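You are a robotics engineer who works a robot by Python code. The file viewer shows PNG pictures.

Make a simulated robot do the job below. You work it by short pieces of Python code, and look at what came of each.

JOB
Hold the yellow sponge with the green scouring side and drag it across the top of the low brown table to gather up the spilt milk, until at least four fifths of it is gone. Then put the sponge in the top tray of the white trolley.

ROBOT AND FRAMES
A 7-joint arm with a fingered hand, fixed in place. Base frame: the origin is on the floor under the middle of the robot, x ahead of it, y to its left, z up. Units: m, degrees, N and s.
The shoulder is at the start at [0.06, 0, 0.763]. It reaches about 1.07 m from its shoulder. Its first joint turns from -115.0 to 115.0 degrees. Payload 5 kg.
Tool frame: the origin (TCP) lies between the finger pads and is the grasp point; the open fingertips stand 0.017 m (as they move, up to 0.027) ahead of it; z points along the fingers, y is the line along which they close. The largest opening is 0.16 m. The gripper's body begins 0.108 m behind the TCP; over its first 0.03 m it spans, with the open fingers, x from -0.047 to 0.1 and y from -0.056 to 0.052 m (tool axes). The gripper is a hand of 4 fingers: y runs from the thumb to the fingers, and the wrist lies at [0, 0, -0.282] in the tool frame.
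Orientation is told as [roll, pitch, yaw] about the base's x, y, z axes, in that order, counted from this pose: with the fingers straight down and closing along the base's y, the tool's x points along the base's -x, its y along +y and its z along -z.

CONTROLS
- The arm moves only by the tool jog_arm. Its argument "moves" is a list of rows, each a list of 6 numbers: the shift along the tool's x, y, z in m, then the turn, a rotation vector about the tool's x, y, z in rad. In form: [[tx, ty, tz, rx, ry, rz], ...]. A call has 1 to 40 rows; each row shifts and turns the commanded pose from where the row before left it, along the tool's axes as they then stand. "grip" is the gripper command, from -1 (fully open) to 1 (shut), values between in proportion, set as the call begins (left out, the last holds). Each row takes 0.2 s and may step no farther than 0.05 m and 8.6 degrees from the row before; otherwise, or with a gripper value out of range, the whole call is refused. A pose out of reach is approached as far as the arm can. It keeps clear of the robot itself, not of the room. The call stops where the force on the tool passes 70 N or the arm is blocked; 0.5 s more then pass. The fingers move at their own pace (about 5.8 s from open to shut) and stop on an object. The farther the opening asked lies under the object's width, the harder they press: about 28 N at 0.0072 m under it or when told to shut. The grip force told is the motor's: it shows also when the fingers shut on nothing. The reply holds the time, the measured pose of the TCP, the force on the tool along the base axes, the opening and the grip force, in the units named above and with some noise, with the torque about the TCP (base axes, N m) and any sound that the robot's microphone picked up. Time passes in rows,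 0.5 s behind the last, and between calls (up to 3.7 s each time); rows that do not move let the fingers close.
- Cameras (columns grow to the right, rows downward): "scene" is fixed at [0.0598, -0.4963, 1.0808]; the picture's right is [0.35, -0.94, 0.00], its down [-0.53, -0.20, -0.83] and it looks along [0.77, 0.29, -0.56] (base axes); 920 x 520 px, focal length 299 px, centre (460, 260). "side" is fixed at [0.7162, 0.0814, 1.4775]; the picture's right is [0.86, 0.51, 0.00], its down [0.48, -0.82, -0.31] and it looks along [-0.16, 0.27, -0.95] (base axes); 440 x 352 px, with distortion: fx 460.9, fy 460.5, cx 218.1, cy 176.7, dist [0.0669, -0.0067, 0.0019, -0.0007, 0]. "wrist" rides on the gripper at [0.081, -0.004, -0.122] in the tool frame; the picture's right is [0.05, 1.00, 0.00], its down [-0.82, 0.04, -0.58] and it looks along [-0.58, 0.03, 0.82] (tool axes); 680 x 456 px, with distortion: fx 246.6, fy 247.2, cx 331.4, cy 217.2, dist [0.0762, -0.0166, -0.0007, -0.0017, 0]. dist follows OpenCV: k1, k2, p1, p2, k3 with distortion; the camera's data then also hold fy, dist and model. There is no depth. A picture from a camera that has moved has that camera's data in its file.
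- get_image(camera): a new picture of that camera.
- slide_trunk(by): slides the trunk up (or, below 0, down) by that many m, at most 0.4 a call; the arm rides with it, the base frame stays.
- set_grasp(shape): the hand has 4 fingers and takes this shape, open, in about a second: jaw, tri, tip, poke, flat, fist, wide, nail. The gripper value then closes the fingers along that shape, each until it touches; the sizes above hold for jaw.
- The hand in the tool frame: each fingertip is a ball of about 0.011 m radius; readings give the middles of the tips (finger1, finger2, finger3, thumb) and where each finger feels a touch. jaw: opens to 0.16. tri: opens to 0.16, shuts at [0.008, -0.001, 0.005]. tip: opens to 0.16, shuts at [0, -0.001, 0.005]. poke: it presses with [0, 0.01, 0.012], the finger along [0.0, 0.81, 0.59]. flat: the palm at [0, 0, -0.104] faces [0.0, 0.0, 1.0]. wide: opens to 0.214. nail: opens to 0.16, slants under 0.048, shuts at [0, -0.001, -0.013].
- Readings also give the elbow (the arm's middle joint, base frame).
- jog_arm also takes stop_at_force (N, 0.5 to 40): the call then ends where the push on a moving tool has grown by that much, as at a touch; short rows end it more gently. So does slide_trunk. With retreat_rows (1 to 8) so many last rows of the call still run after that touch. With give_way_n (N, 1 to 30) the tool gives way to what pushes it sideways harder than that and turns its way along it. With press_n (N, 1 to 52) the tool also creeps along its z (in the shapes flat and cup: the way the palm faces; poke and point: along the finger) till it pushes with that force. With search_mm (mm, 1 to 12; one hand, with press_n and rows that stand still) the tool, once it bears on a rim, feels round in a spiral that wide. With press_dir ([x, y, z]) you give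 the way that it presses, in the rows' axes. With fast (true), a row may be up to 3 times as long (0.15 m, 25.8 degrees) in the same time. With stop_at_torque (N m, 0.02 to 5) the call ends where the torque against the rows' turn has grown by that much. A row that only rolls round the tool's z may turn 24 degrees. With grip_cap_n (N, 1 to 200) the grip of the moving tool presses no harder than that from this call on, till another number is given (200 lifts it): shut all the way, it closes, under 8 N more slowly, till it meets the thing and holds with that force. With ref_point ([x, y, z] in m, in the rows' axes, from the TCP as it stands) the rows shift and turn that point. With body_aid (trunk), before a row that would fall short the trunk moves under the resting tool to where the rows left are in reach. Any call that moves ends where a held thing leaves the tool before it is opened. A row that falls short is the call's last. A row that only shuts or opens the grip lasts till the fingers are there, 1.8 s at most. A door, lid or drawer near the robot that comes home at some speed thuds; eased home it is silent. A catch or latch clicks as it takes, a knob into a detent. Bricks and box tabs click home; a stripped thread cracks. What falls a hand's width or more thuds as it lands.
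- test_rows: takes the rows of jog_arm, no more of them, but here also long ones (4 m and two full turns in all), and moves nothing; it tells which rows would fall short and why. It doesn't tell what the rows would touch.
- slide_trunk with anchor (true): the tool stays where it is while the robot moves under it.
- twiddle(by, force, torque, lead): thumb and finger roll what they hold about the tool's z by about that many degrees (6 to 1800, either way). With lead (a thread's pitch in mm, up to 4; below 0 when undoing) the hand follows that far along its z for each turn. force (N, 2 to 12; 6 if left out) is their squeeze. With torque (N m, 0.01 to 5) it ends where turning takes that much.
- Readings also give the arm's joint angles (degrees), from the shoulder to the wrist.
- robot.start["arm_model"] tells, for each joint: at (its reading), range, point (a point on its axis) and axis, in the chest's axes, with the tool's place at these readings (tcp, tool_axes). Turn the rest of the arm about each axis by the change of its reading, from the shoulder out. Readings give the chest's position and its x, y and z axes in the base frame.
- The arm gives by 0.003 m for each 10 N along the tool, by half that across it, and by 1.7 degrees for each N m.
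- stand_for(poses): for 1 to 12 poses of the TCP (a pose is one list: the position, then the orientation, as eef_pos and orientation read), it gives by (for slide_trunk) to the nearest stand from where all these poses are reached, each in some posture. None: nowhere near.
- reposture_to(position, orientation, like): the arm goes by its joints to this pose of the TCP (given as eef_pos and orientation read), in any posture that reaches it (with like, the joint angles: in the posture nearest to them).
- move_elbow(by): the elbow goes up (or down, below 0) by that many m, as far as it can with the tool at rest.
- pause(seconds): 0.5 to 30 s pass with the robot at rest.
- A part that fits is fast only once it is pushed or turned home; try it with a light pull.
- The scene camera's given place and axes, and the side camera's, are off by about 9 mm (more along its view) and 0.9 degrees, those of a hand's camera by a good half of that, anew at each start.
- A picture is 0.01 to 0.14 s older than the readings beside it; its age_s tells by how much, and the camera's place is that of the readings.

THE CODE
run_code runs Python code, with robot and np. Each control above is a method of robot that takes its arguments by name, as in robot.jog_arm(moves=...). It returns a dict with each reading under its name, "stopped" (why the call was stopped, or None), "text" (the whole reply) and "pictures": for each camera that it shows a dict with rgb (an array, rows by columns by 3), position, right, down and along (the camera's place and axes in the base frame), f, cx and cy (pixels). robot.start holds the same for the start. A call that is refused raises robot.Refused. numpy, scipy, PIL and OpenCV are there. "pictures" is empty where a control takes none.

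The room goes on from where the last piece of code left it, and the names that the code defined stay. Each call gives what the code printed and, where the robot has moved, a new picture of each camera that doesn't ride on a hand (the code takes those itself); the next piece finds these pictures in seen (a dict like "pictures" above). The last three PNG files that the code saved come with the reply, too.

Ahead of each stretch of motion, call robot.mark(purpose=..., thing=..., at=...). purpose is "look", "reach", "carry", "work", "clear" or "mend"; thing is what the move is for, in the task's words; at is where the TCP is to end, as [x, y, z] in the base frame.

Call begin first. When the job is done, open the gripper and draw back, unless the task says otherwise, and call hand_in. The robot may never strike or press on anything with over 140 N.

Request:
begin()

```text
The code runs in /workdir/runs/start0.
clock: 0.0
eef_pos: [0.3351, 0.364, 0.8181]
orientation: [-0.1, -0.1, 0.0]
force: [-1.1, 0.7, 1.1]
moment: [0.04, 0.0, 0.01]
width: 0.1598
grip_force: 0.2
shape: jaw
fingertips: [[0.0306, 0.0906, 0.007], [-0.0006, 0.0901, 0.0067], [-0.031, 0.0903, 0.007], [0.0001, -0.0919, 0.0035]]
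joint angles: [-34.3, 3.7, 19.5, 99.0, -28.9, 92.5, -63.6]
elbow: [0.1042, 0.0439, 1.148]
trunk travel left (down, up): [-0.372, 0.618]
chest position: [0.0014, -0.0002, 0.7632]
chest axes: [[1.0, 0.0004, 0.0], [-0.0004, 1.0, -0.0002], [0.0, 0.0002, 1.0]]
at 0 s; pictures: scene, side
```

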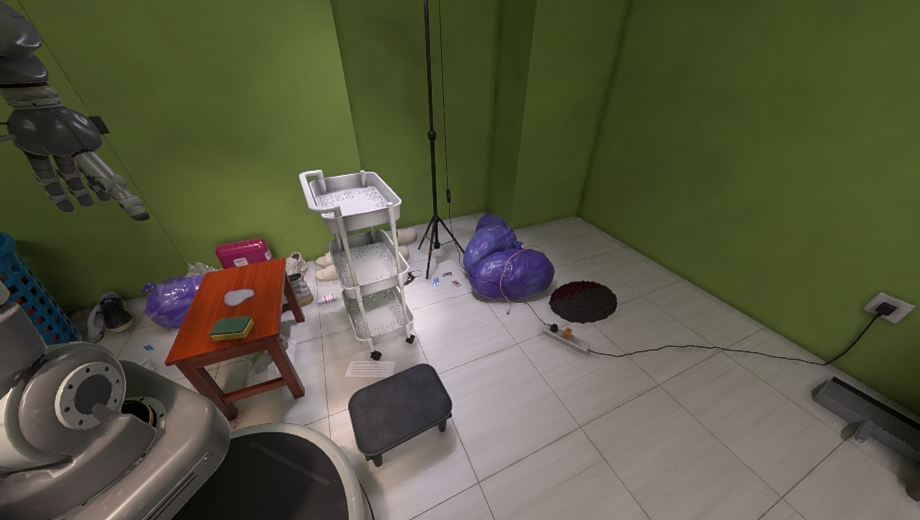

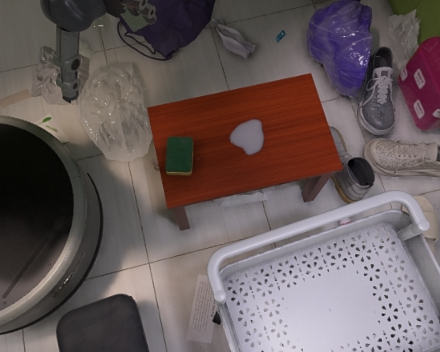

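```python
from PIL import Image
import cv2, json
s=robot.start
print({k:v for k,v in s.items() if k!='pictures'})
for c,p in s['pictures'].items():
    print(c,{k:v for k,v in p.items() if k!='rgb'})
w=robot.get_image(camera='wrist')
print(w.keys())
pw=w['pictures']['wrist']
print({k:v for k,v in pw.items() if k!='rgb'})
Image.fromarray(pw['rgb']).resize((1360,912),Image.LANCZOS).save('w.png')
sc=s['pictures']['scene'];sd=s['pictures']['side']
Image.fromarray(sc['rgb'][150:430,140:460]).resize((1280,1120),Image.LANCZOS).save('sc.png')
Image.fromarray(sd['rgb']).resize((1320,1056),Image.LANCZOS).save('sd.png')
```

```text
{'stopped': None, 'text': 'clock: 0.0\neef_pos: [0.3351, 0.364, 0.8181]\norientation: [-0.1, -0.1, 0.0]\nforce: [-1.1, 0.7, 1.1]\nmoment: [0.04, 0.0, 0.01]\nwidth: 0.1598\ngrip_force: 0.2\nshape: jaw\nfingertips: [[0.0306, 0.0906, 0.007], [-0.0006, 0.0901, 0.0067], [-0.031, 0.0903, 0.007], [0.0001, -0.0919, 0.0035]]\njoint angles: [-34.3, 3.7, 19.5, 99.0, -28.9, 92.5, -63.6]\nelbow: [0.1042, 0.0439, 1.148]\ntrunk travel left (down, up): [-0.372, 0.618]\nchest position: [0.0014, -0.0002, 0.7632]\nchest axes: [[1.0, 0.0004, 0.0], [-0.0004, 1.0, -0.0002], [0.0, 0.0002, 1.0]]', 'clock': 0.0, 'eef_pos': [0.3351, 0.364, 0.8181], 'orientation': [-0.1, -0.1, 0.0], 'force': [-1.1, 0.7, 1.1], 'moment': [0.04, 0.0, 0.01], 'width': 0.1598, 'grip_force': 0.2, 'shape': 'jaw', 'fingertips': [[0.0306, 0.0906, 0.007], [-0.0006, 0.0901, 0.0067], [-0.031, 0.0903, 0.007], [0.0001, -0.0919, 0.0035]], 'joint angles': [-34.3, 3.7, 19.5, 99.0, -28.9, 92.5, -63.6], 'elbow': [0.1042, 0.0439, 1.148], 'trunk travel left (down, up)': [-0.372, 0.618], 'chest position': [0.0014, -0.0002, 0.7632], 'chest axes': [[1.0, 0.0004, 0.0], [-0.0004, 1.0, -0.0002], [0.0, 0.0002, 1.0]], 'arm_model':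 {'at': [-34.28, 3.75, 19.54, 99.0, -28.87, 92.53, -63.58], 'range': [[-112.0, 112.0], [-18.0, 155.0], [-147.0, 147.0], [2.0, 147.0], [-164.0, 164.0], [-164.0, 164.0], [-172.0, 172.0]], 'point': [[0.06, -0.0001, -0.0999], [0.06, -0.0001, 0.0001], [0.0662, 0.0041, 0.1159], [0.1041, 0.0459, 0.3837], [0.182, 0.1518, 0.395], [0.3352, 0.363, 0.337], [0.3352, 0.3631, 0.267]], 'axis': [[0.0, 0.0002, -1.0], [-0.5632, 0.8263, 0.0001], [0.054, 0.0366, 0.9979], [-0.8065, 0.5908, 0.0219], [0.573, 0.7903, -0.2168], [-0.3858, 0.7754, -0.4999], [-0.0001, 0.0003, -1.0]], 'slides': [False, False, False, False, False, False, False], 'tcp': [0.3351, 0.3631, 0.0553], 'tool_axes': [[-1.0, -0.0005, 0.0001], [-0.0005, 1.0, 0.0003], [-0.0001, 0.0003, -1.0]]}}
scene {'position': array([ 0.0598, -0.4963,  1.0808]), 'right': array([ 0.3496, -0.9369,  0.    ]), 'down': array([-0.5284, -0.1972, -0.8258]), 'along': array([ 0.7737,  0.2887, -0.564 ]), 'f': 299.0, 'cx': 460.0, 'cy': 260.0, 'age_s': 0.032}
wrist {'position': array([0.2531, 0.3577, 0.9398]), 'right': array([-5.470e-02,  9.985e-01,  2.000e-04]), 'down': array([0.8156, 0.0446, 0.5769]), 'along': array([ 0.576 ,  0.0317, -0.8168]), 'f': 246.6, 'cx': 331.4, 'cy': 217.2, 'fy': 247.2, 'dist': array([ 0.0762, -0.0166, -0.0007, -0.0017,  0.    ]), 'model': 'radial', 'age_s': 0.016}
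side {'position': array([0.7162, 0.0814, 1.4775]), 'right': array([0.8612, 0.5083, 0.    ]), 'down': array([ 0.4827, -0.8177, -0.3137]), 'along': array([-0.1595,  0.2702, -0.9495]), 'f': 460.9, 'cx': 218.1, 'cy': 176.7, 'fy': 460.5, 'dist': array([ 0.0669, -0.0067,  0.0019, -0.0007,  0.    ]), 'model': 'radial', 'age_s': 0.032}
dict_keys(['stopped', 'text', 'taken', 'pictures'])
{'position': array([0.2531, 0.3577, 0.9398]), 'right': array([-5.470e-02,  9.985e-01,  2.000e-04]), 'down': array([0.8156, 0.0446, 0.5769]), 'along': array([ 0.576 ,  0.0317, -0.8168]), 'f': 246.6, 'cx': 331.4, 'cy': 217.2, 'fy': 247.2, 'dist': array([ 0.0762, -0.0166, -0.0007, -0.0017,  0.    ]), 'model': 'radial', 'age_s': 0.016}
at 0 s; pictures: w.png, sc.png, sd.png
```

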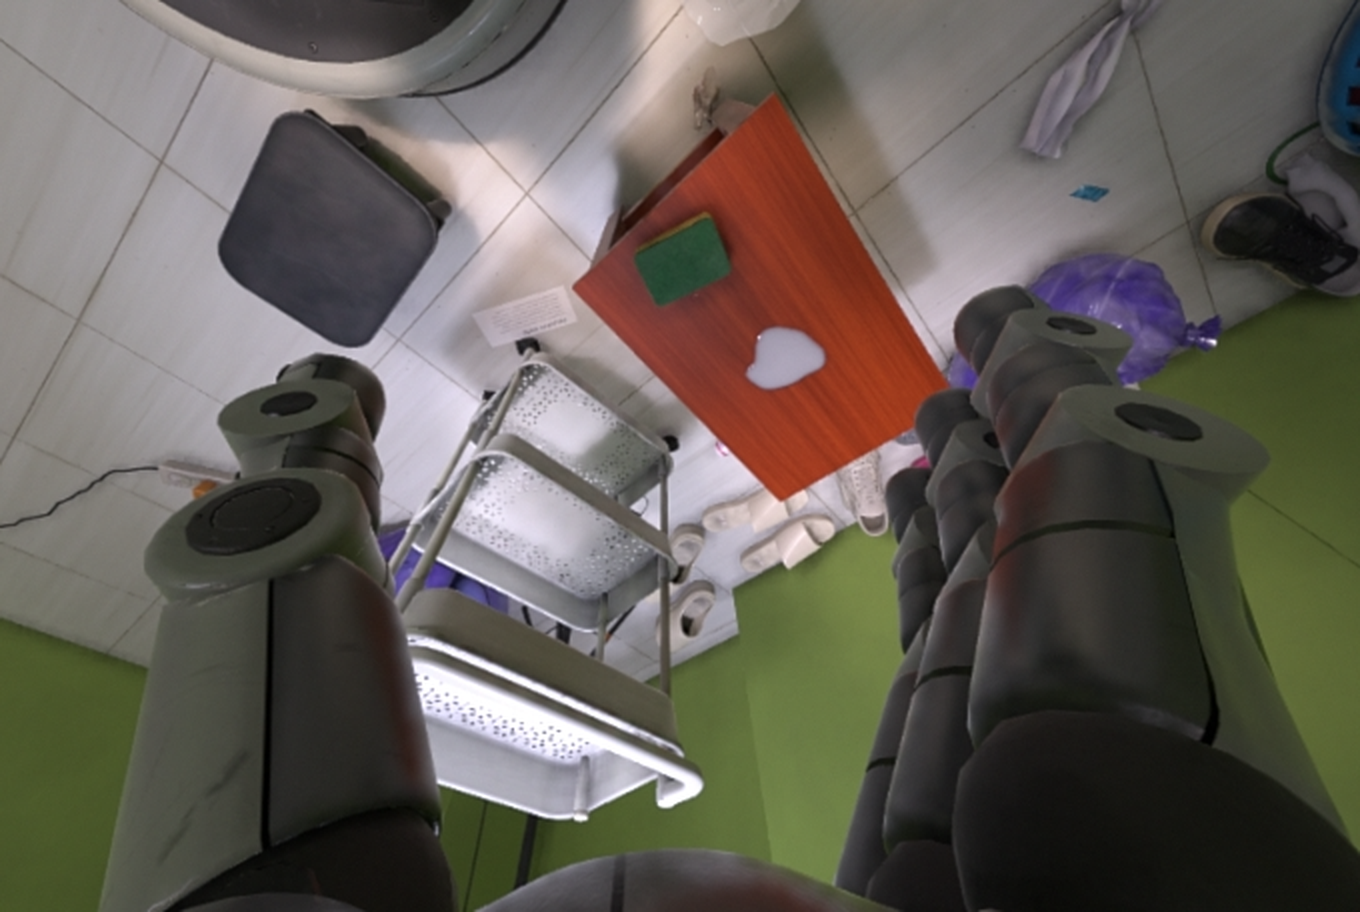

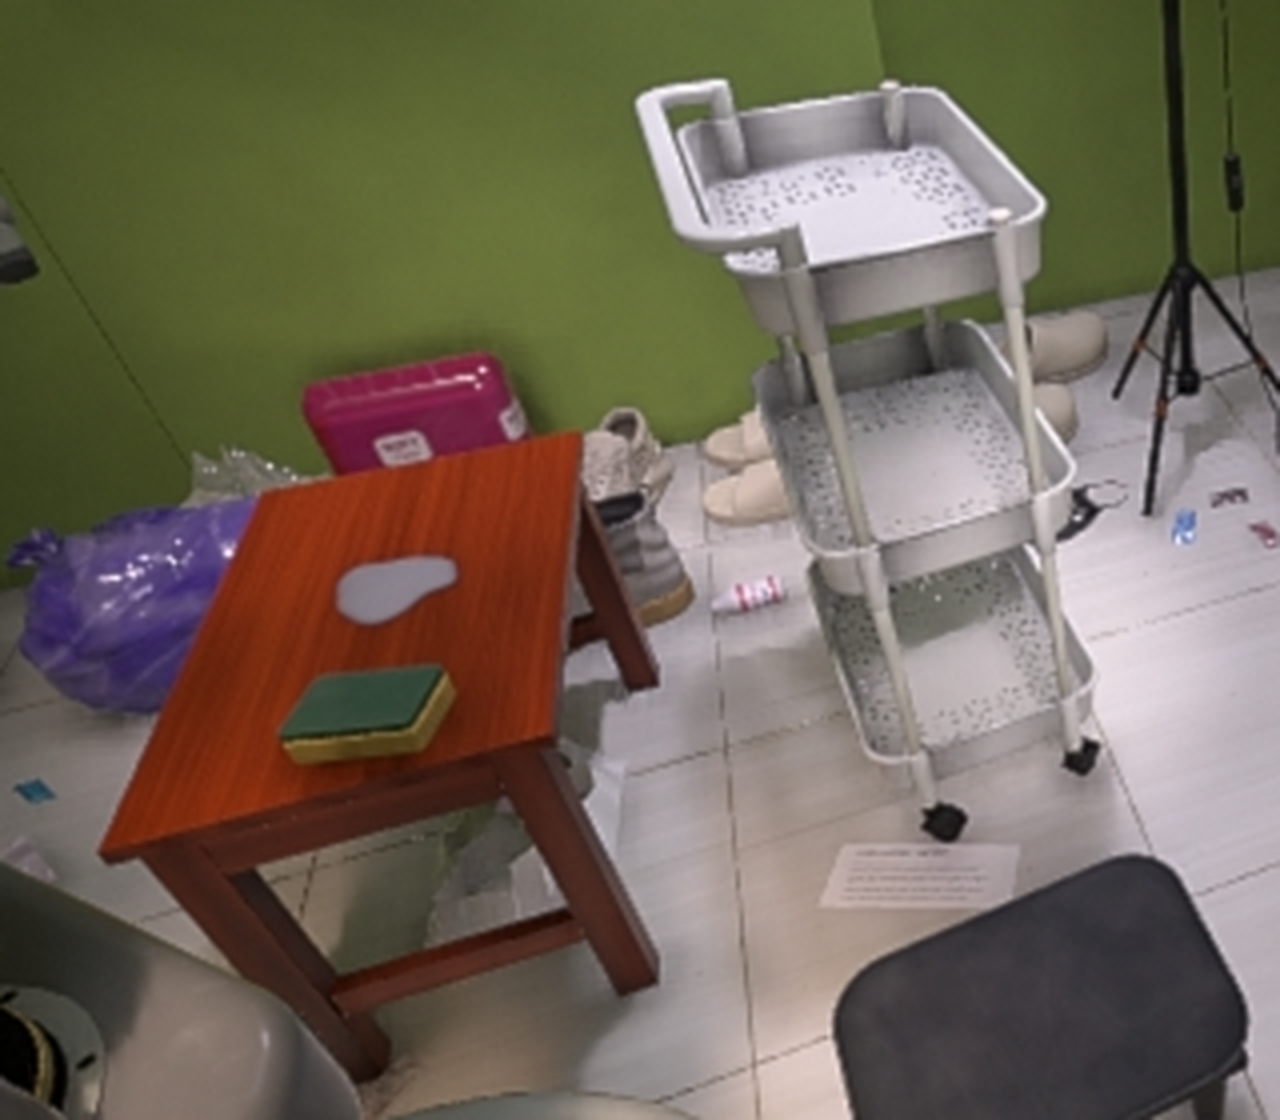

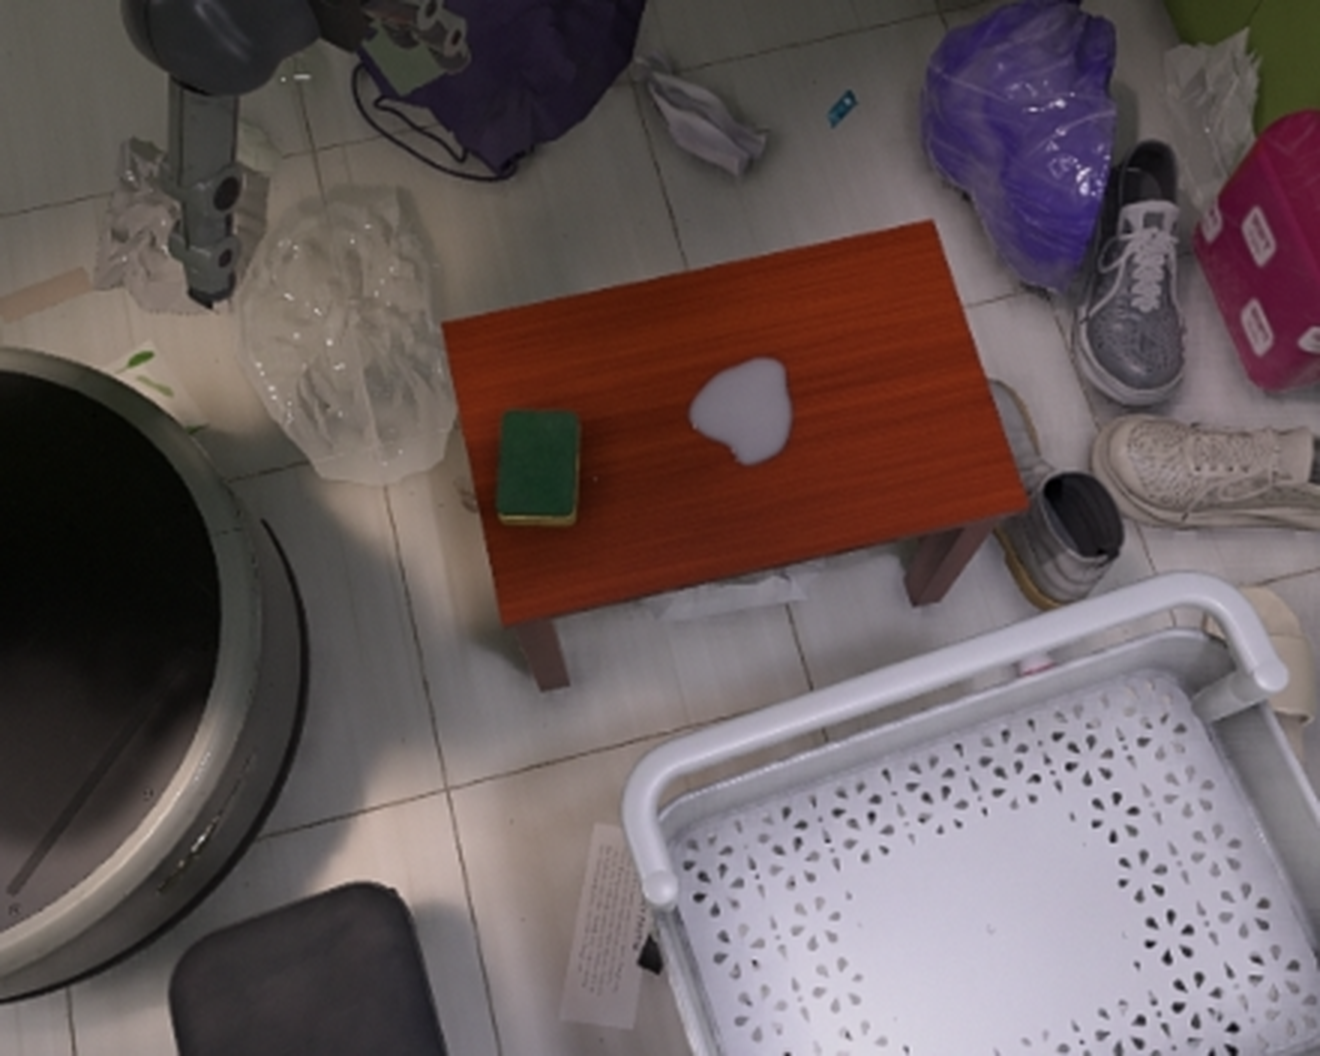

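```python
def crop(p,x0,y0,x1,y1,k,name,grid=10):
    im=Image.fromarray(p['rgb'][y0:y1,x0:x1]).resize(((x1-x0)*k,(y1-y0)*k),Image.BICUBIC)
    im.save(name)
def K(p): return np.array([[p['f'],0,p['cx']],[0,p.get('fy',p['f']),p['cy']],[0,0,1.]])
def D(p): return np.array(p.get('dist',np.zeros(5)),float)
def Rc(p): return np.array([p['right'],p['down'],p['along']])
def ray(p,uv):
    n=cv2.undistortPoints(np.array([[uv]],float),K(p),D(p))[0,0]
    d=Rc(p).T@np.array([n[0],n[1],1.]);return np.array(p['position']),d/np.linalg.norm(d)
def proj(p,X):
    X=np.atleast_2d(X).astype(float)
    Xc=(X-p['position'])@Rc(p).T
    return cv2.projectPoints(Xc,np.zeros(3),np.zeros(3),K(p),D(p))[0][:,0]
def onz(p,uv,z):
    o,d=ray(p,uv);return o+d*(z-o[2])/d[2]
def tri(obs):
    A=np.zeros((3,3));b=np.zeros(3)
    for p,uv in obs:
        o,d=ray(p,uv);M=np.eye(3)-np.outer(d,d);A+=M;b+=M@o
    X=np.linalg.solve(A,b)
    return X,[np.round(proj(p,X)[0]-uv,1) for p,uv in obs]
w0=pw
crop(sc,150,240,320,380,8,'a.png')
crop(sd,140,65,350,240,6,'b.png')
crop(w0,270,35,490,260,5,'c.png')
```

```text
at 0 s; pictures: a.png, b.png, c.png
```

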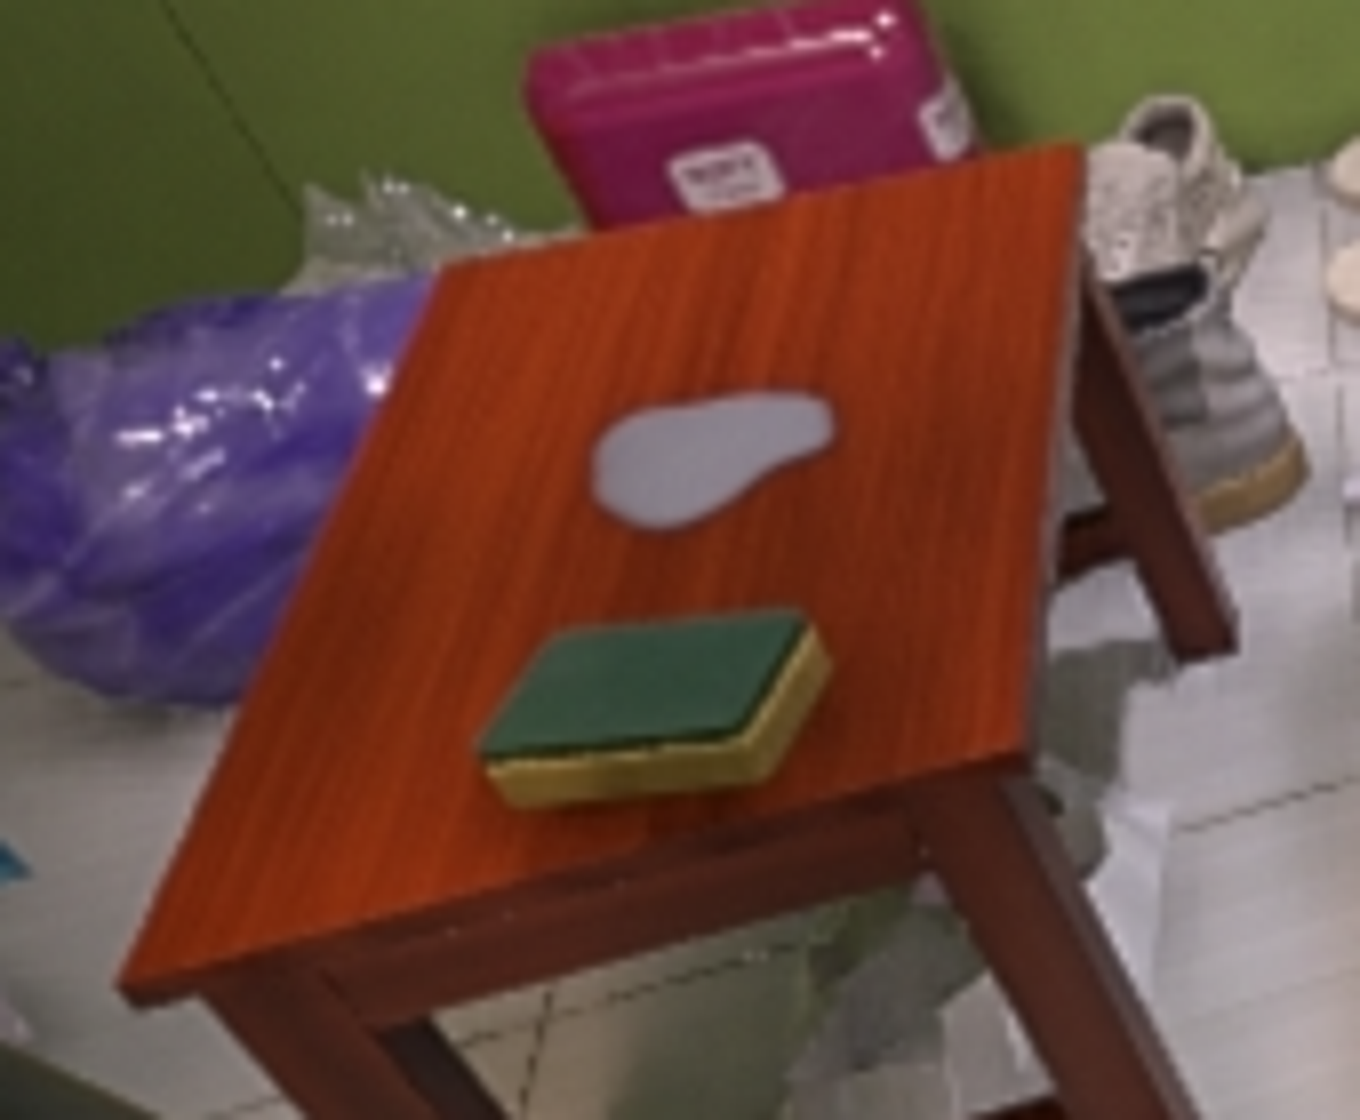

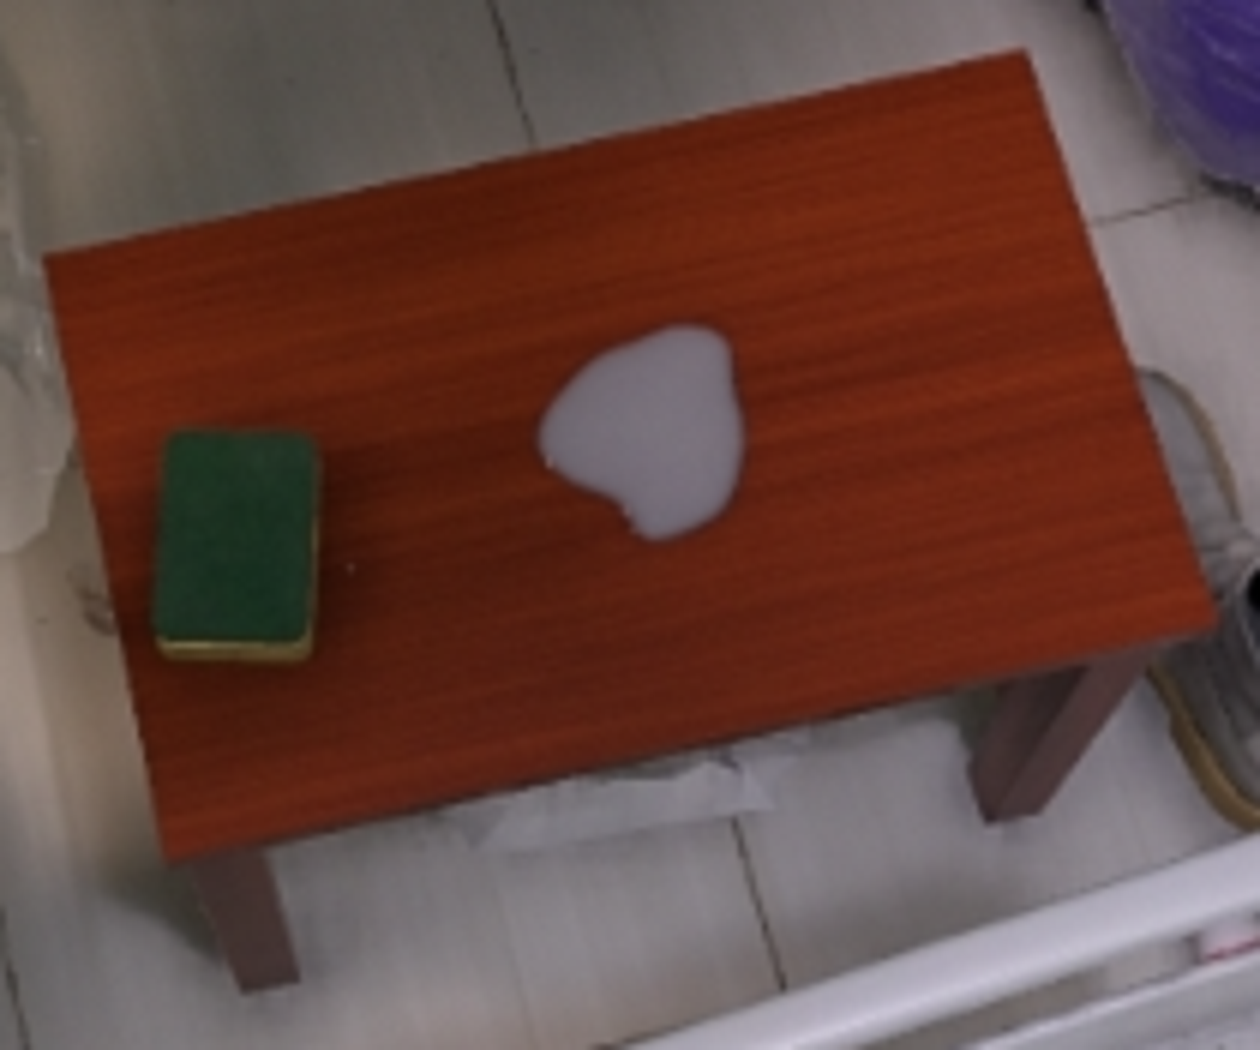

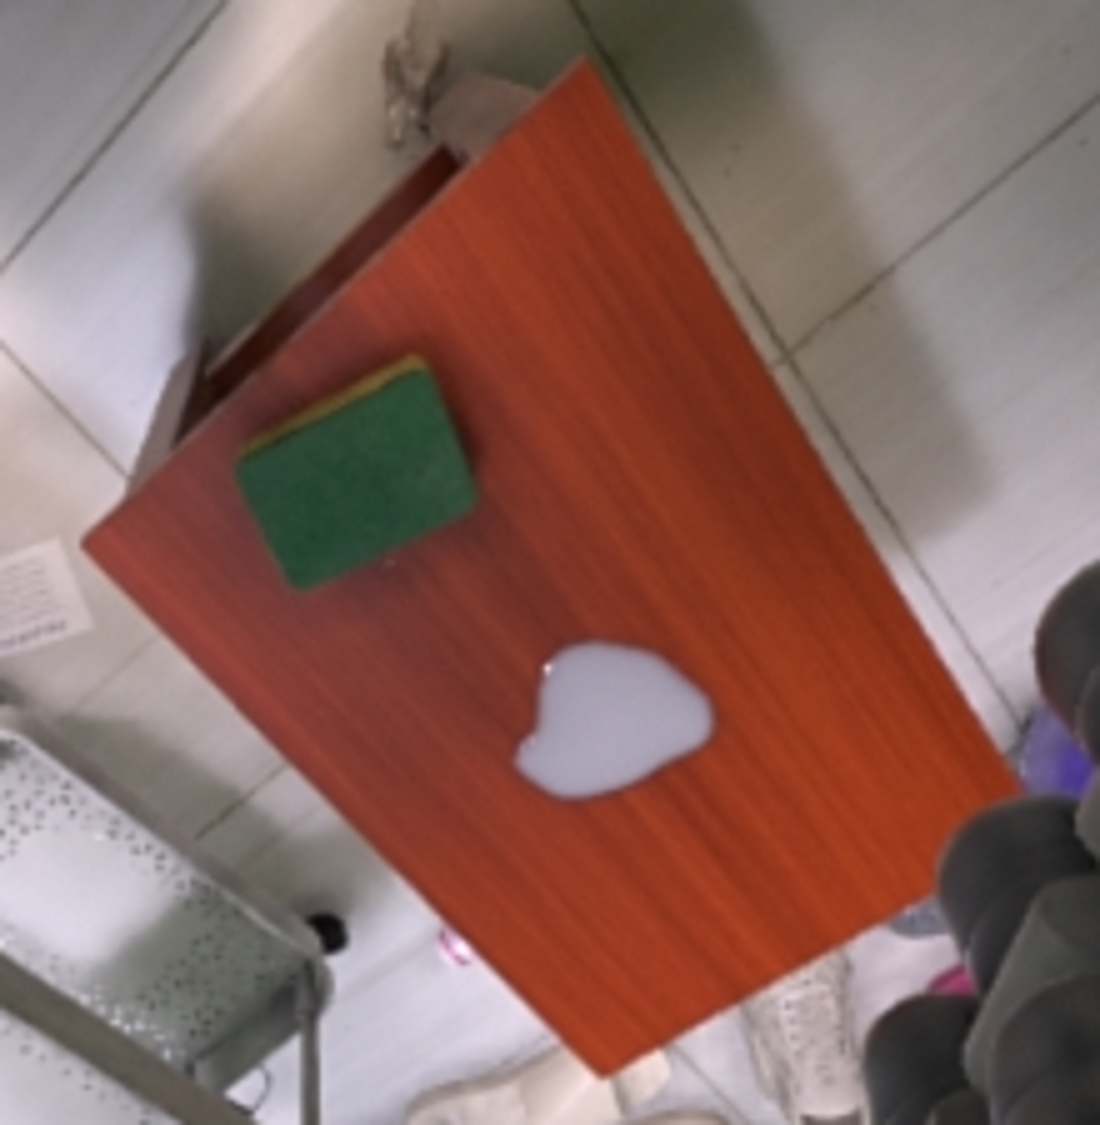

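```python
def cv(x0,y0,k): return lambda u,v:(x0+u/k-0.5,y0+v/k-0.5)
A=cv(150,240,8);B=cv(140,65,6);C=cv(270,35,5)
pts={
'T_nl':[(sc,A(117,984)),(sd,B(43,255)),(w0,C(587,54))],
'T_nr':[(sc,A(1028,748)),(sd,B(166,862)),(w0,C(80,543))],
'T_fr':[(sc,A(1084,141)),(sd,B(1218,622)),(w0,C(603,1080))],
'T_fl':[(sc,A(441,267)),(sd,B(1026,47))],
'S_nl':[(sc,A(472,757)),(sd,B(166,428)),(w0,C(428,362))],
'S_nr':[(sc,A(742,730)),(sd,B(153,640)),(w0,C(232,460))],
'S_fr':[(sc,A(812,607)),(sd,B(306,642)),(w0,C(294,594))],
'S_fl':[(sc,A(556,628)),(sd,B(316,432)),(w0,C(482,507))],
}
for k,o in pts.items():
    X,r=tri(o);print(k,X.round(4),r)
crop(sc,290,160,420,260,10,'a.png')
crop(sd,190,180,440,352,5,'b.png')
crop(w0,180,160,380,430,4,'c.png')
```

```text
T_nl [0.2649 0.465  0.3707] [array([-0.3,  0.6]), array([-1.6,  0.3]), array([1.4, 3. ])]
T_nr [0.46  0.262 0.363] [array([-0.8,  1.2]), array([-0.9,  0. ]), array([0.5, 2.6])]
T_fr [0.7892 0.5765 0.364 ] [array([-0.5,  1.7]), array([-1. ,  0.6]), array([0.9, 3. ])]
T_fl [0.5947 0.7812 0.3719] [array([ 0., -0.]), array([-0., -0.])]
S_nl [0.3659 0.4144 0.3985] [array([-0.8,  1. ]), array([-1.3,  0.3]), array([1., 3.])]
S_nr [0.4105 0.3343 0.3956] [array([-0.6,  1.5]), array([-1.2, -0.5]), array([0.5, 3.5])]
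S_fr [0.4662 0.3642 0.3977] [array([-0.4,  1.3]), array([-1.3, -0.1]), array([0.8, 3. ])]
S_fl [0.4215 0.4444 0.4011] [array([-0.4,  1.1]), array([-1.4,  0.2]), array([1. , 2.9])]
at 0 s; pictures: a.png, b.png, c.png
```

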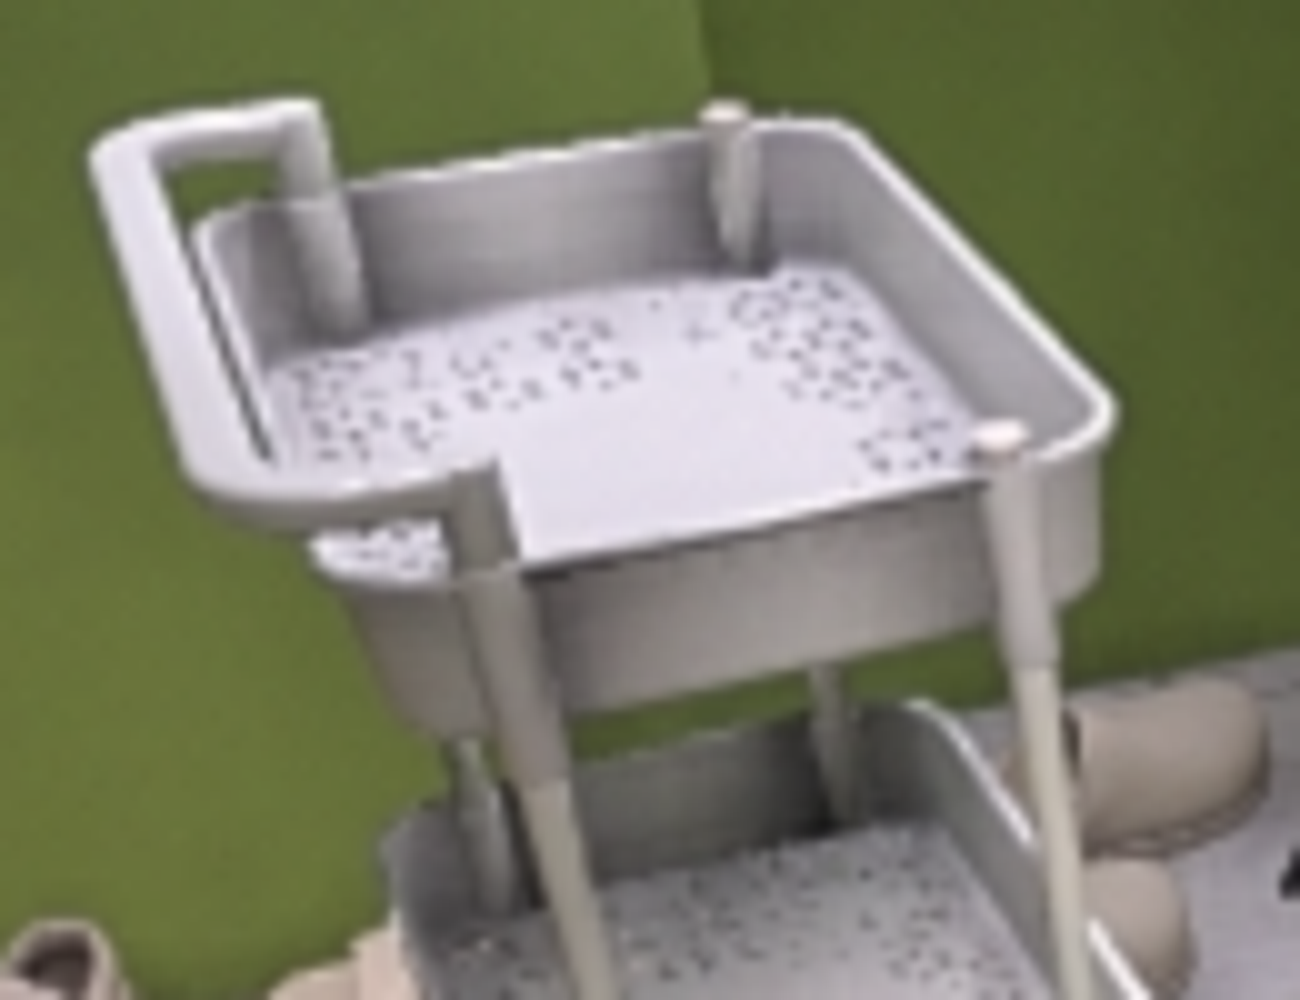

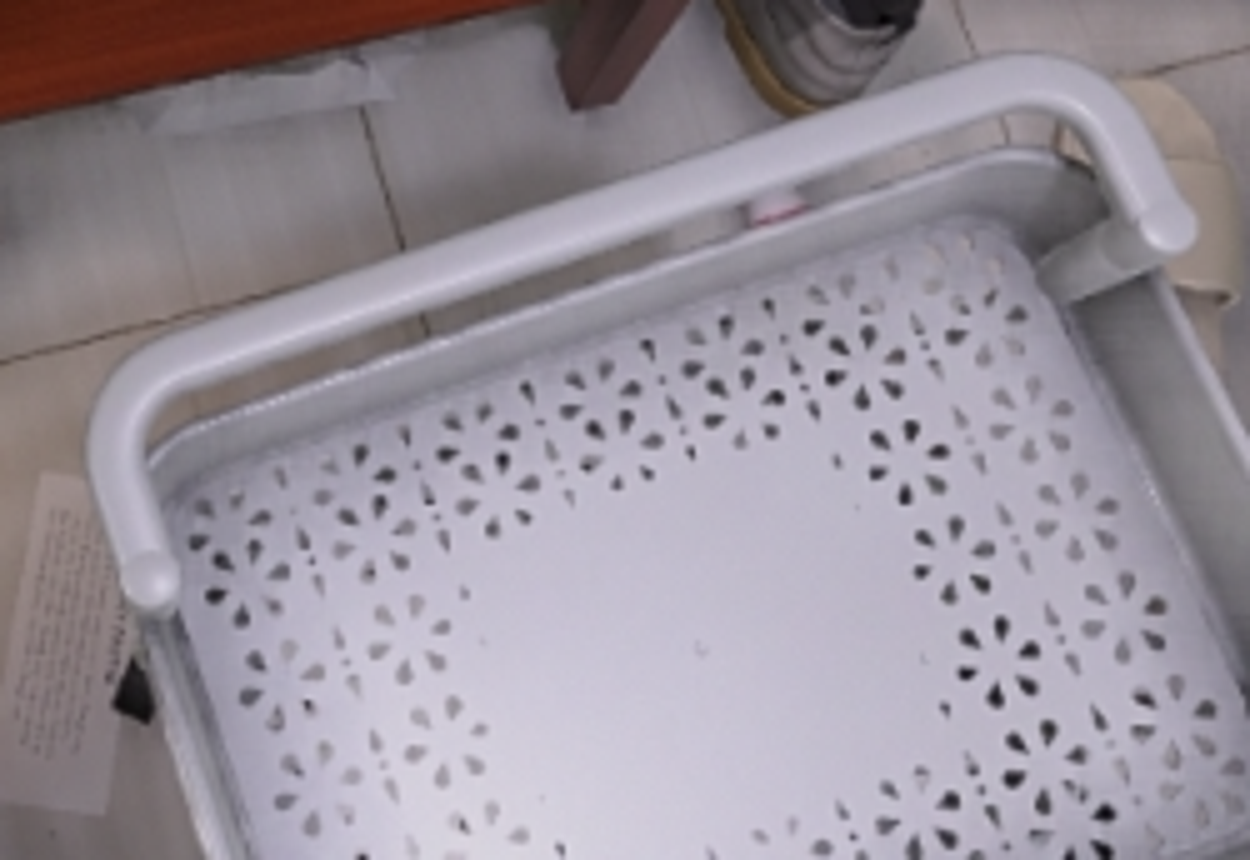

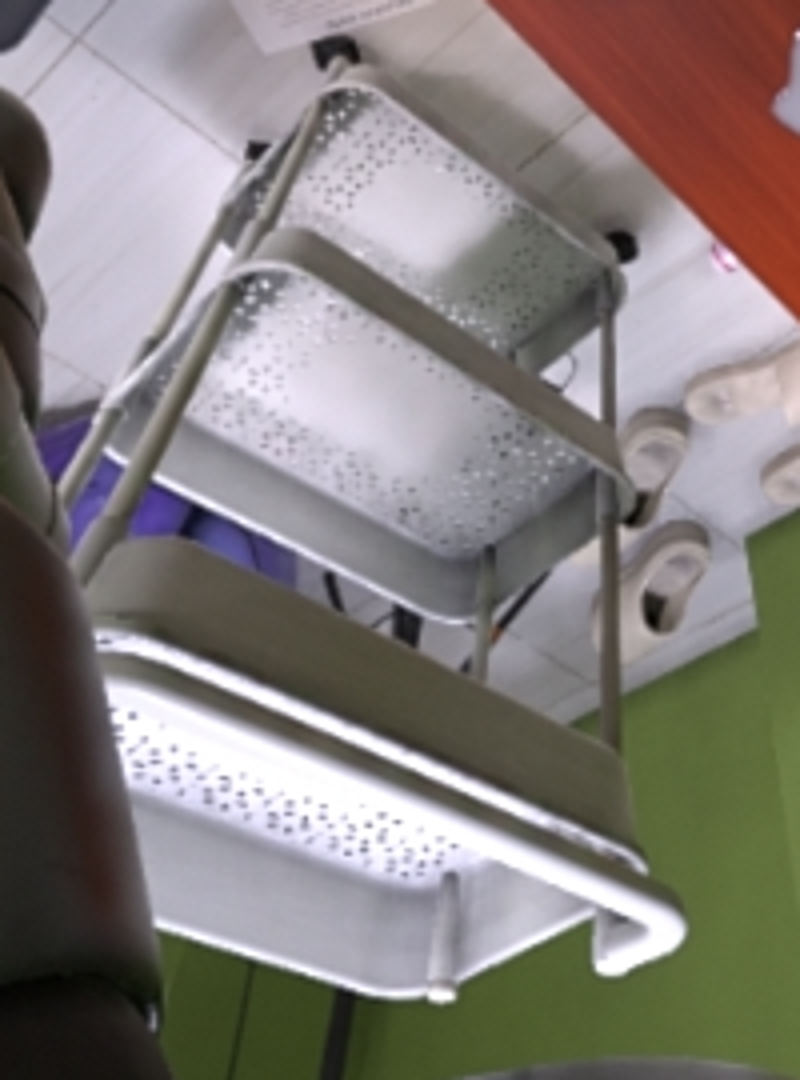

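```python
from scipy.optimize import least_squares
from scipy.spatial.transform import Rotation as Rot
A2=cv(290,160,10);B2=cv(190,180,5);C2=cv(180,160,4)
pts['H_far']=[(sc,A2(298,103)),(sd,B2(1167,228)),(w0,C2(612,972))]
pts['H_near']=[(sc,A2(474,462)),(sd,B2(151,580))]
pts['P_far']=[(sc,A2(727,108)),(w0,C2(442,998))]
pts['leg_nr']=[(sc,cv(140,150,4)(622,996)),(sd,B(243,994))]
pts['leg_nr2']=[(sc,cv(140,150,4)(659,981)),(sd,B(243,994))]
pts['leg_fr']=[(sc,A(1238,652)),(sd,B(986,824))]
for k in ['H_far','H_near','P_far','leg_nr','leg_nr2','leg_fr']:
    X,r=tri(pts[k]);print(k,X.round(4),r)
del pts['leg_nr']
def adj(p,x):
    q=dict(p);R=Rot.from_rotvec(x[3:]).as_matrix()
    M=R@Rc(p)
    q['position']=p['position']+Rc(p).T@x[:3]
    q['right'],q['down'],q['along']=M
    return q
def cid(p): return {299.0:0,460.9:1,246.6:2}[p['f']]
def BA(pts,extra=None):
    names=list(pts);X0=np.array([tri(pts[k])[0] for k in names])
    def f(v):
        c=v[:18].reshape(3,6);X=dict(zip(names,v[18:].reshape(-1,3)));r=[]
        for k in names:
            for p,uv in pts[k]:
                r+=list((proj(adj(p,c[cid(p)]),X[k])[0]-uv)/0.5)
        for i,m in enumerate([1,1,.55]):
            r+=list(c[i,:3]/(np.array([.005,.005,.008])*m))+list(c[i,3:]/(np.radians(.55)*m))
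        for pre in ['T_','S_']:
            z=np.array([X[k][2] for k in names if k.startswith(pre)]);r+=list((z-z.mean())/.0005)
        r+=[X[k][2]/.002 for k in names if k.startswith('leg')]
        r.append((X['H_far'][2]-X['H_near'][2])/.002)
        if extra: r+=extra(X)
        return np.array(r)
    s=least_squares(f,np.r_[np.zeros(18),X0.ravel()],x_scale=0.01)
    return s.x[:18].reshape(3,6),dict(zip(names,s.x[18:].reshape(-1,3))),s.cost
cc,X,cost=BA(pts);print(cost,cc.round(4))
for k in X:print(k,X[k].round(4))
sc_=adj(sc,cc[0]);sd_=adj(sd,cc[1]);w0_=adj(w0,cc[2])
print('near post',onz(sc_,A2(1000,435),X['P_far'][2]))
print('tray centre',tri([(sc_,A2(600,420)),(sd_,B2(702,650))]))
for z in [.72,.74,.76,.78]: print(z,onz(sd_,B2(702,650),z))
print('post foot',tri([(sc_,A2(742,268)),(w0_,C2(450,872))]),tri([(sc_,A2(350,335)),(sd_,B2(1048,288))]))
```

```text
H_far [0.9253 0.3971 0.7178] [array([-0.4,  2.1]), array([0.8, 0.7]), array([-0.2,  4.2])]
H_near [0.6933 0.126  0.7189] [array([-0.6,  0.1]), array([0.2, 1.1])]
P_far [1.0472 0.2949 0.6912] [array([0.1, 1.9]), array([-0.2,  3.8])]
leg_nr [0.446  0.2892 0.023 ] [array([ 4.9, -1.4]), array([-1.5, -4.8])]
leg_nr2 [0.4586 0.2785 0.0257] [array([ 0.2, -0.1]), array([-0.1, -0.2])]
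leg_fr [0.7556 0.5619 0.0279] [array([ 0.2, -0. ]), array([-0.1, -0.2])]
8.587246493921565 [[ 0.0005  0.0026 -0.0031  0.0055 -0.0035  0.0125]
 [ 0.0007 -0.0006  0.0026  0.0056  0.0031  0.0011]
 [ 0.      0.0007 -0.     -0.0013 -0.0012 -0.0018]]
T_nl [0.2607 0.4675 0.3476]
T_nr [0.4594 0.2593 0.3474]
T_fr [0.7914 0.5786 0.3475]
T_fl [0.5916 0.7865 0.3474]
S_nl [0.364  0.4147 0.3802]
S_nr [0.409  0.3326 0.3801]
S_fr [0.4658 0.3635 0.3803]
S_fl [0.4208 0.4461 0.3804]
H_far [0.9247 0.3969 0.7097]
H_near [0.692  0.1245 0.7081]
P_far [1.0442 0.2945 0.6841]
leg_nr2 [4.555e-01 2.735e-01 4.000e-04]
leg_fr [ 7.559e-01  5.619e-01 -3.000e-04]
near post [0.81080957 0.02286485 0.68405484]
tray centre (array([0.85881987, 0.21278982, 0.63977735]), [array([ 2.7, -0.4]), array([-1.5, -5.5])])
0.72 [0.85075452 0.19415724 0.72      ]
0.74 [0.84718845 0.19121325 0.74      ]
0.76 [0.84362237 0.18826925 0.76      ]
0.78 [0.84005629 0.18532525 0.78      ]
post foot (array([1.03143273, 0.29100437, 0.62057256]), [array([-0. ,  0.6]), array([-0.,  1.])]) (array([0.9192452 , 0.39161668, 0.62029862]), [array([ 0.6, -0. ]), array([-0.4, -1.2])])
at 0 s; pictures: none, as the robot has not moved
```

```python
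R0=np.diag([-1.,1,-1])
def Rof(o): return Rot.from_euler('xyz',o,degrees=True).as_matrix()@R0
def rows_from(poses,p,R):
    out=[]
    for q,S in poses:
        out.append(list(map(float,np.r_[R.T@(np.array(q)-p),Rot.from_matrix(R.T@S).as_rotvec()])))
        p,R=np.array(q),S
    return out
def line(p,R,q,S,step=.03,ang=6,ease=True,n=None):
    p=np.array(p,float);q=np.array(q,float);rv=Rot.from_matrix(R.T@S).as_rotvec()
    if n is None:
        n=max(1,int(np.ceil(max(np.linalg.norm(q-p)/step,np.degrees(np.linalg.norm(rv))/ang)*(1.5 if ease else 1))))
    t=np.arange(1,n+1)/n
    if ease:t=3*t*t-2*t**3
    return [(p+(q-p)*a,R@Rot.from_rotvec(rv*a).as_matrix()) for a in t]
def milkmask(p,zt,poly=None):
    im=p['rgb'].astype(float)
    m=(im[...,2]>0.62*im[...,0])&(im[...,2]>60)
    cs=np.array([X[k] for k in ['T_nl','T_nr','T_fr','T_fl']]);cs=cs.mean(0)+(cs-cs.mean(0))*.94
    mk=np.zeros(m.shape,np.uint8);cv2.fillPoly(mk,[proj(p,cs).round().astype(np.int32)],1)
    return m&(mk>0)
zt=.3475
m=milkmask(sd_,zt);print(m.sum())
cn=max(cv2.findContours(m.astype(np.uint8),cv2.RETR_EXTERNAL,cv2.CHAIN_APPROX_NONE)[0],key=len)[:,0]
P=np.array([onz(sd_,tuple(u),zt) for u in cn]);print(P.mean(0),P.min(0),P.max(0))
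for a in [28.7,43.9]:
    u=np.array([np.cos(np.radians(a)),np.sin(np.radians(a))]);v=np.array([-u[1],u[0]])
    d=P[:,:2]-[.415,.389];print(a,(d@u).min(),(d@u).max(),(d@v).min(),(d@v).max())
print(robot.stand_for(poses=[[.415,.389,.37,0,0,-61.3],[.62,.6,.37,0,0,-46]])['text'])
for q in [[.868,.21,.65,0,0,-41],[.82,.155,.65,0,0,-41],[.80,.135,.65,0,0,-41],[.80,.135,.8,0,0,-41]]:
    print(q,robot.stand_for(poses=[q])['text'])
p0=np.array(s['eef_pos']);Rs=Rof(s['orientation'])
rows=rows_from(line(p0,Rs,[.415,.389,.50],Rof([0,0,-61.3])),p0,Rs)
print(len(rows),robot.test_rows(moves=rows+[[0,0,.13,0,0,0],[0.05,.27,0,0,0,0]])['text'])
```

```text
863
[0.53875603 0.53451821 0.3475    ] [0.49419844 0.48931589 0.3475    ] [0.58253113 0.58796888 0.3475    ]
28.7 0.12912554237594526 0.2165197367072859 0.017416228391031695 0.118272468370607
43.9 0.13948921497196076 0.23162289852855192 -0.03154869868057756 0.06429545868264636
by: None
[0.868, 0.21, 0.65, 0, 0, -41] by: None
[0.82, 0.155, 0.65, 0, 0, -41] by: None
[0.8, 0.135, 0.65, 0, 0, -41] by: None
[0.8, 0.135, 0.8, 0, 0, -41] by: None
17 would fall short: row 19 (row 19: the arm is stretched; short by 0.022 m and 0.0 degrees; no clear posture reaches the last pose from here; it does with the tool turned by [29.0, -8.0, 0.0] degrees about the base axes; with body_aid the robot looks for a place from which the rows are in reach)
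fingertips at the last pose, as now bent (base frame): [[0.691, 0.632, 0.363], [0.706, 0.606, 0.363], [0.72, 0.58, 0.363], [0.546, 0.518, 0.366]]
at 0 s; pictures: scene, side
```

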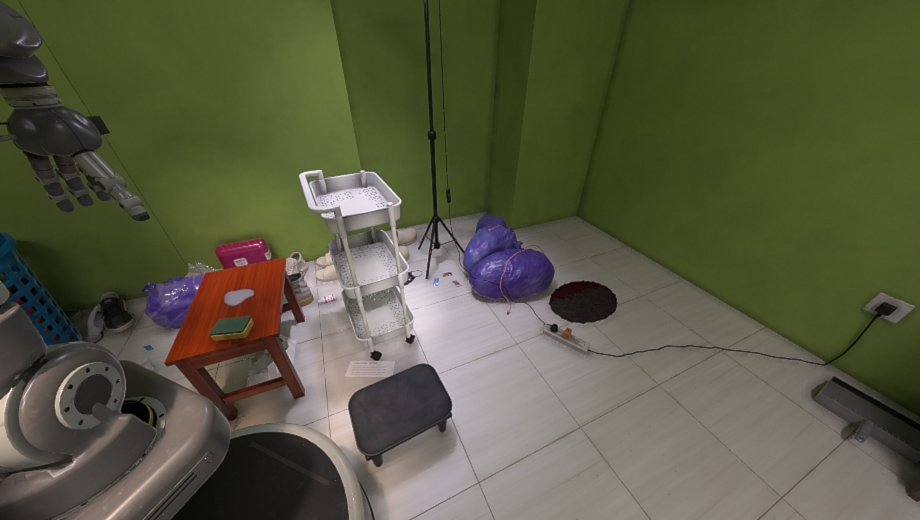

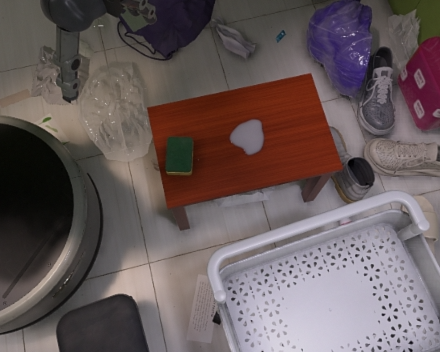

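```python
cmd=[p0.copy(),Rof([0,0,0])]
def go(poses,**kw):
    global last
    rows=rows_from(poses,*cmd)
    r=robot.jog_arm(moves=rows,**kw);last=r
    if r['stopped'] or 'press_n' in kw: cmd[0]=np.array(r['eef_pos']);cmd[1]=poses[-1][1]
    else: cmd[0]=np.array(poses[-1][0]);cmd[1]=poses[-1][1]
    print(r['stopped']);print(r['text']);return r
def wrist(name='w.png'):
    p=robot.get_image(camera='wrist')['pictures']['wrist']
    Image.fromarray(p['rgb']).resize((1360,912),Image.BICUBIC).save(name);return p
tgt=[.415,.389,.47]
robot.mark(purpose='reach',thing='yellow sponge with the green scouring side',at=tgt)
r=go(line(*cmd,tgt,Rof([0,0,-61.3])),grip=-0.25)
w1=wrist()
```

```text
None
clock: 4.0
eef_pos: [0.4143, 0.3877, 0.4702]
orientation: [0.0, 0.2, -61.1]
force: [0.7, -0.1, 0.1]
moment: [-0.02, -0.02, -0.01]
width: 0.0991
grip_force: 0.0
shape: jaw
fingertips: [[0.0297, 0.0614, 0.0067], [-0.0008, 0.0608, 0.0061], [-0.0304, 0.0609, 0.0065], [0.0011, -0.0618, 0.0035]]
joint angles: [-41.6, 37.2, 7.3, 107.4, -17.9, 41.6, 13.5]
elbow: [0.2555, 0.1803, 1.046]
joints allow a turn about the tool's z of: [250.0, -210.0]
trunk travel left (down, up): [-0.372, 0.618]
chest position: [0.0015, -0.0001, 0.7632]
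chest axes: [[1.0, 0.0, -0.0001], [0.0, 1.0, -0.0003], [0.0001, 0.0003, 1.0]]
at 4 s; pictures: scene, side, w.png
```

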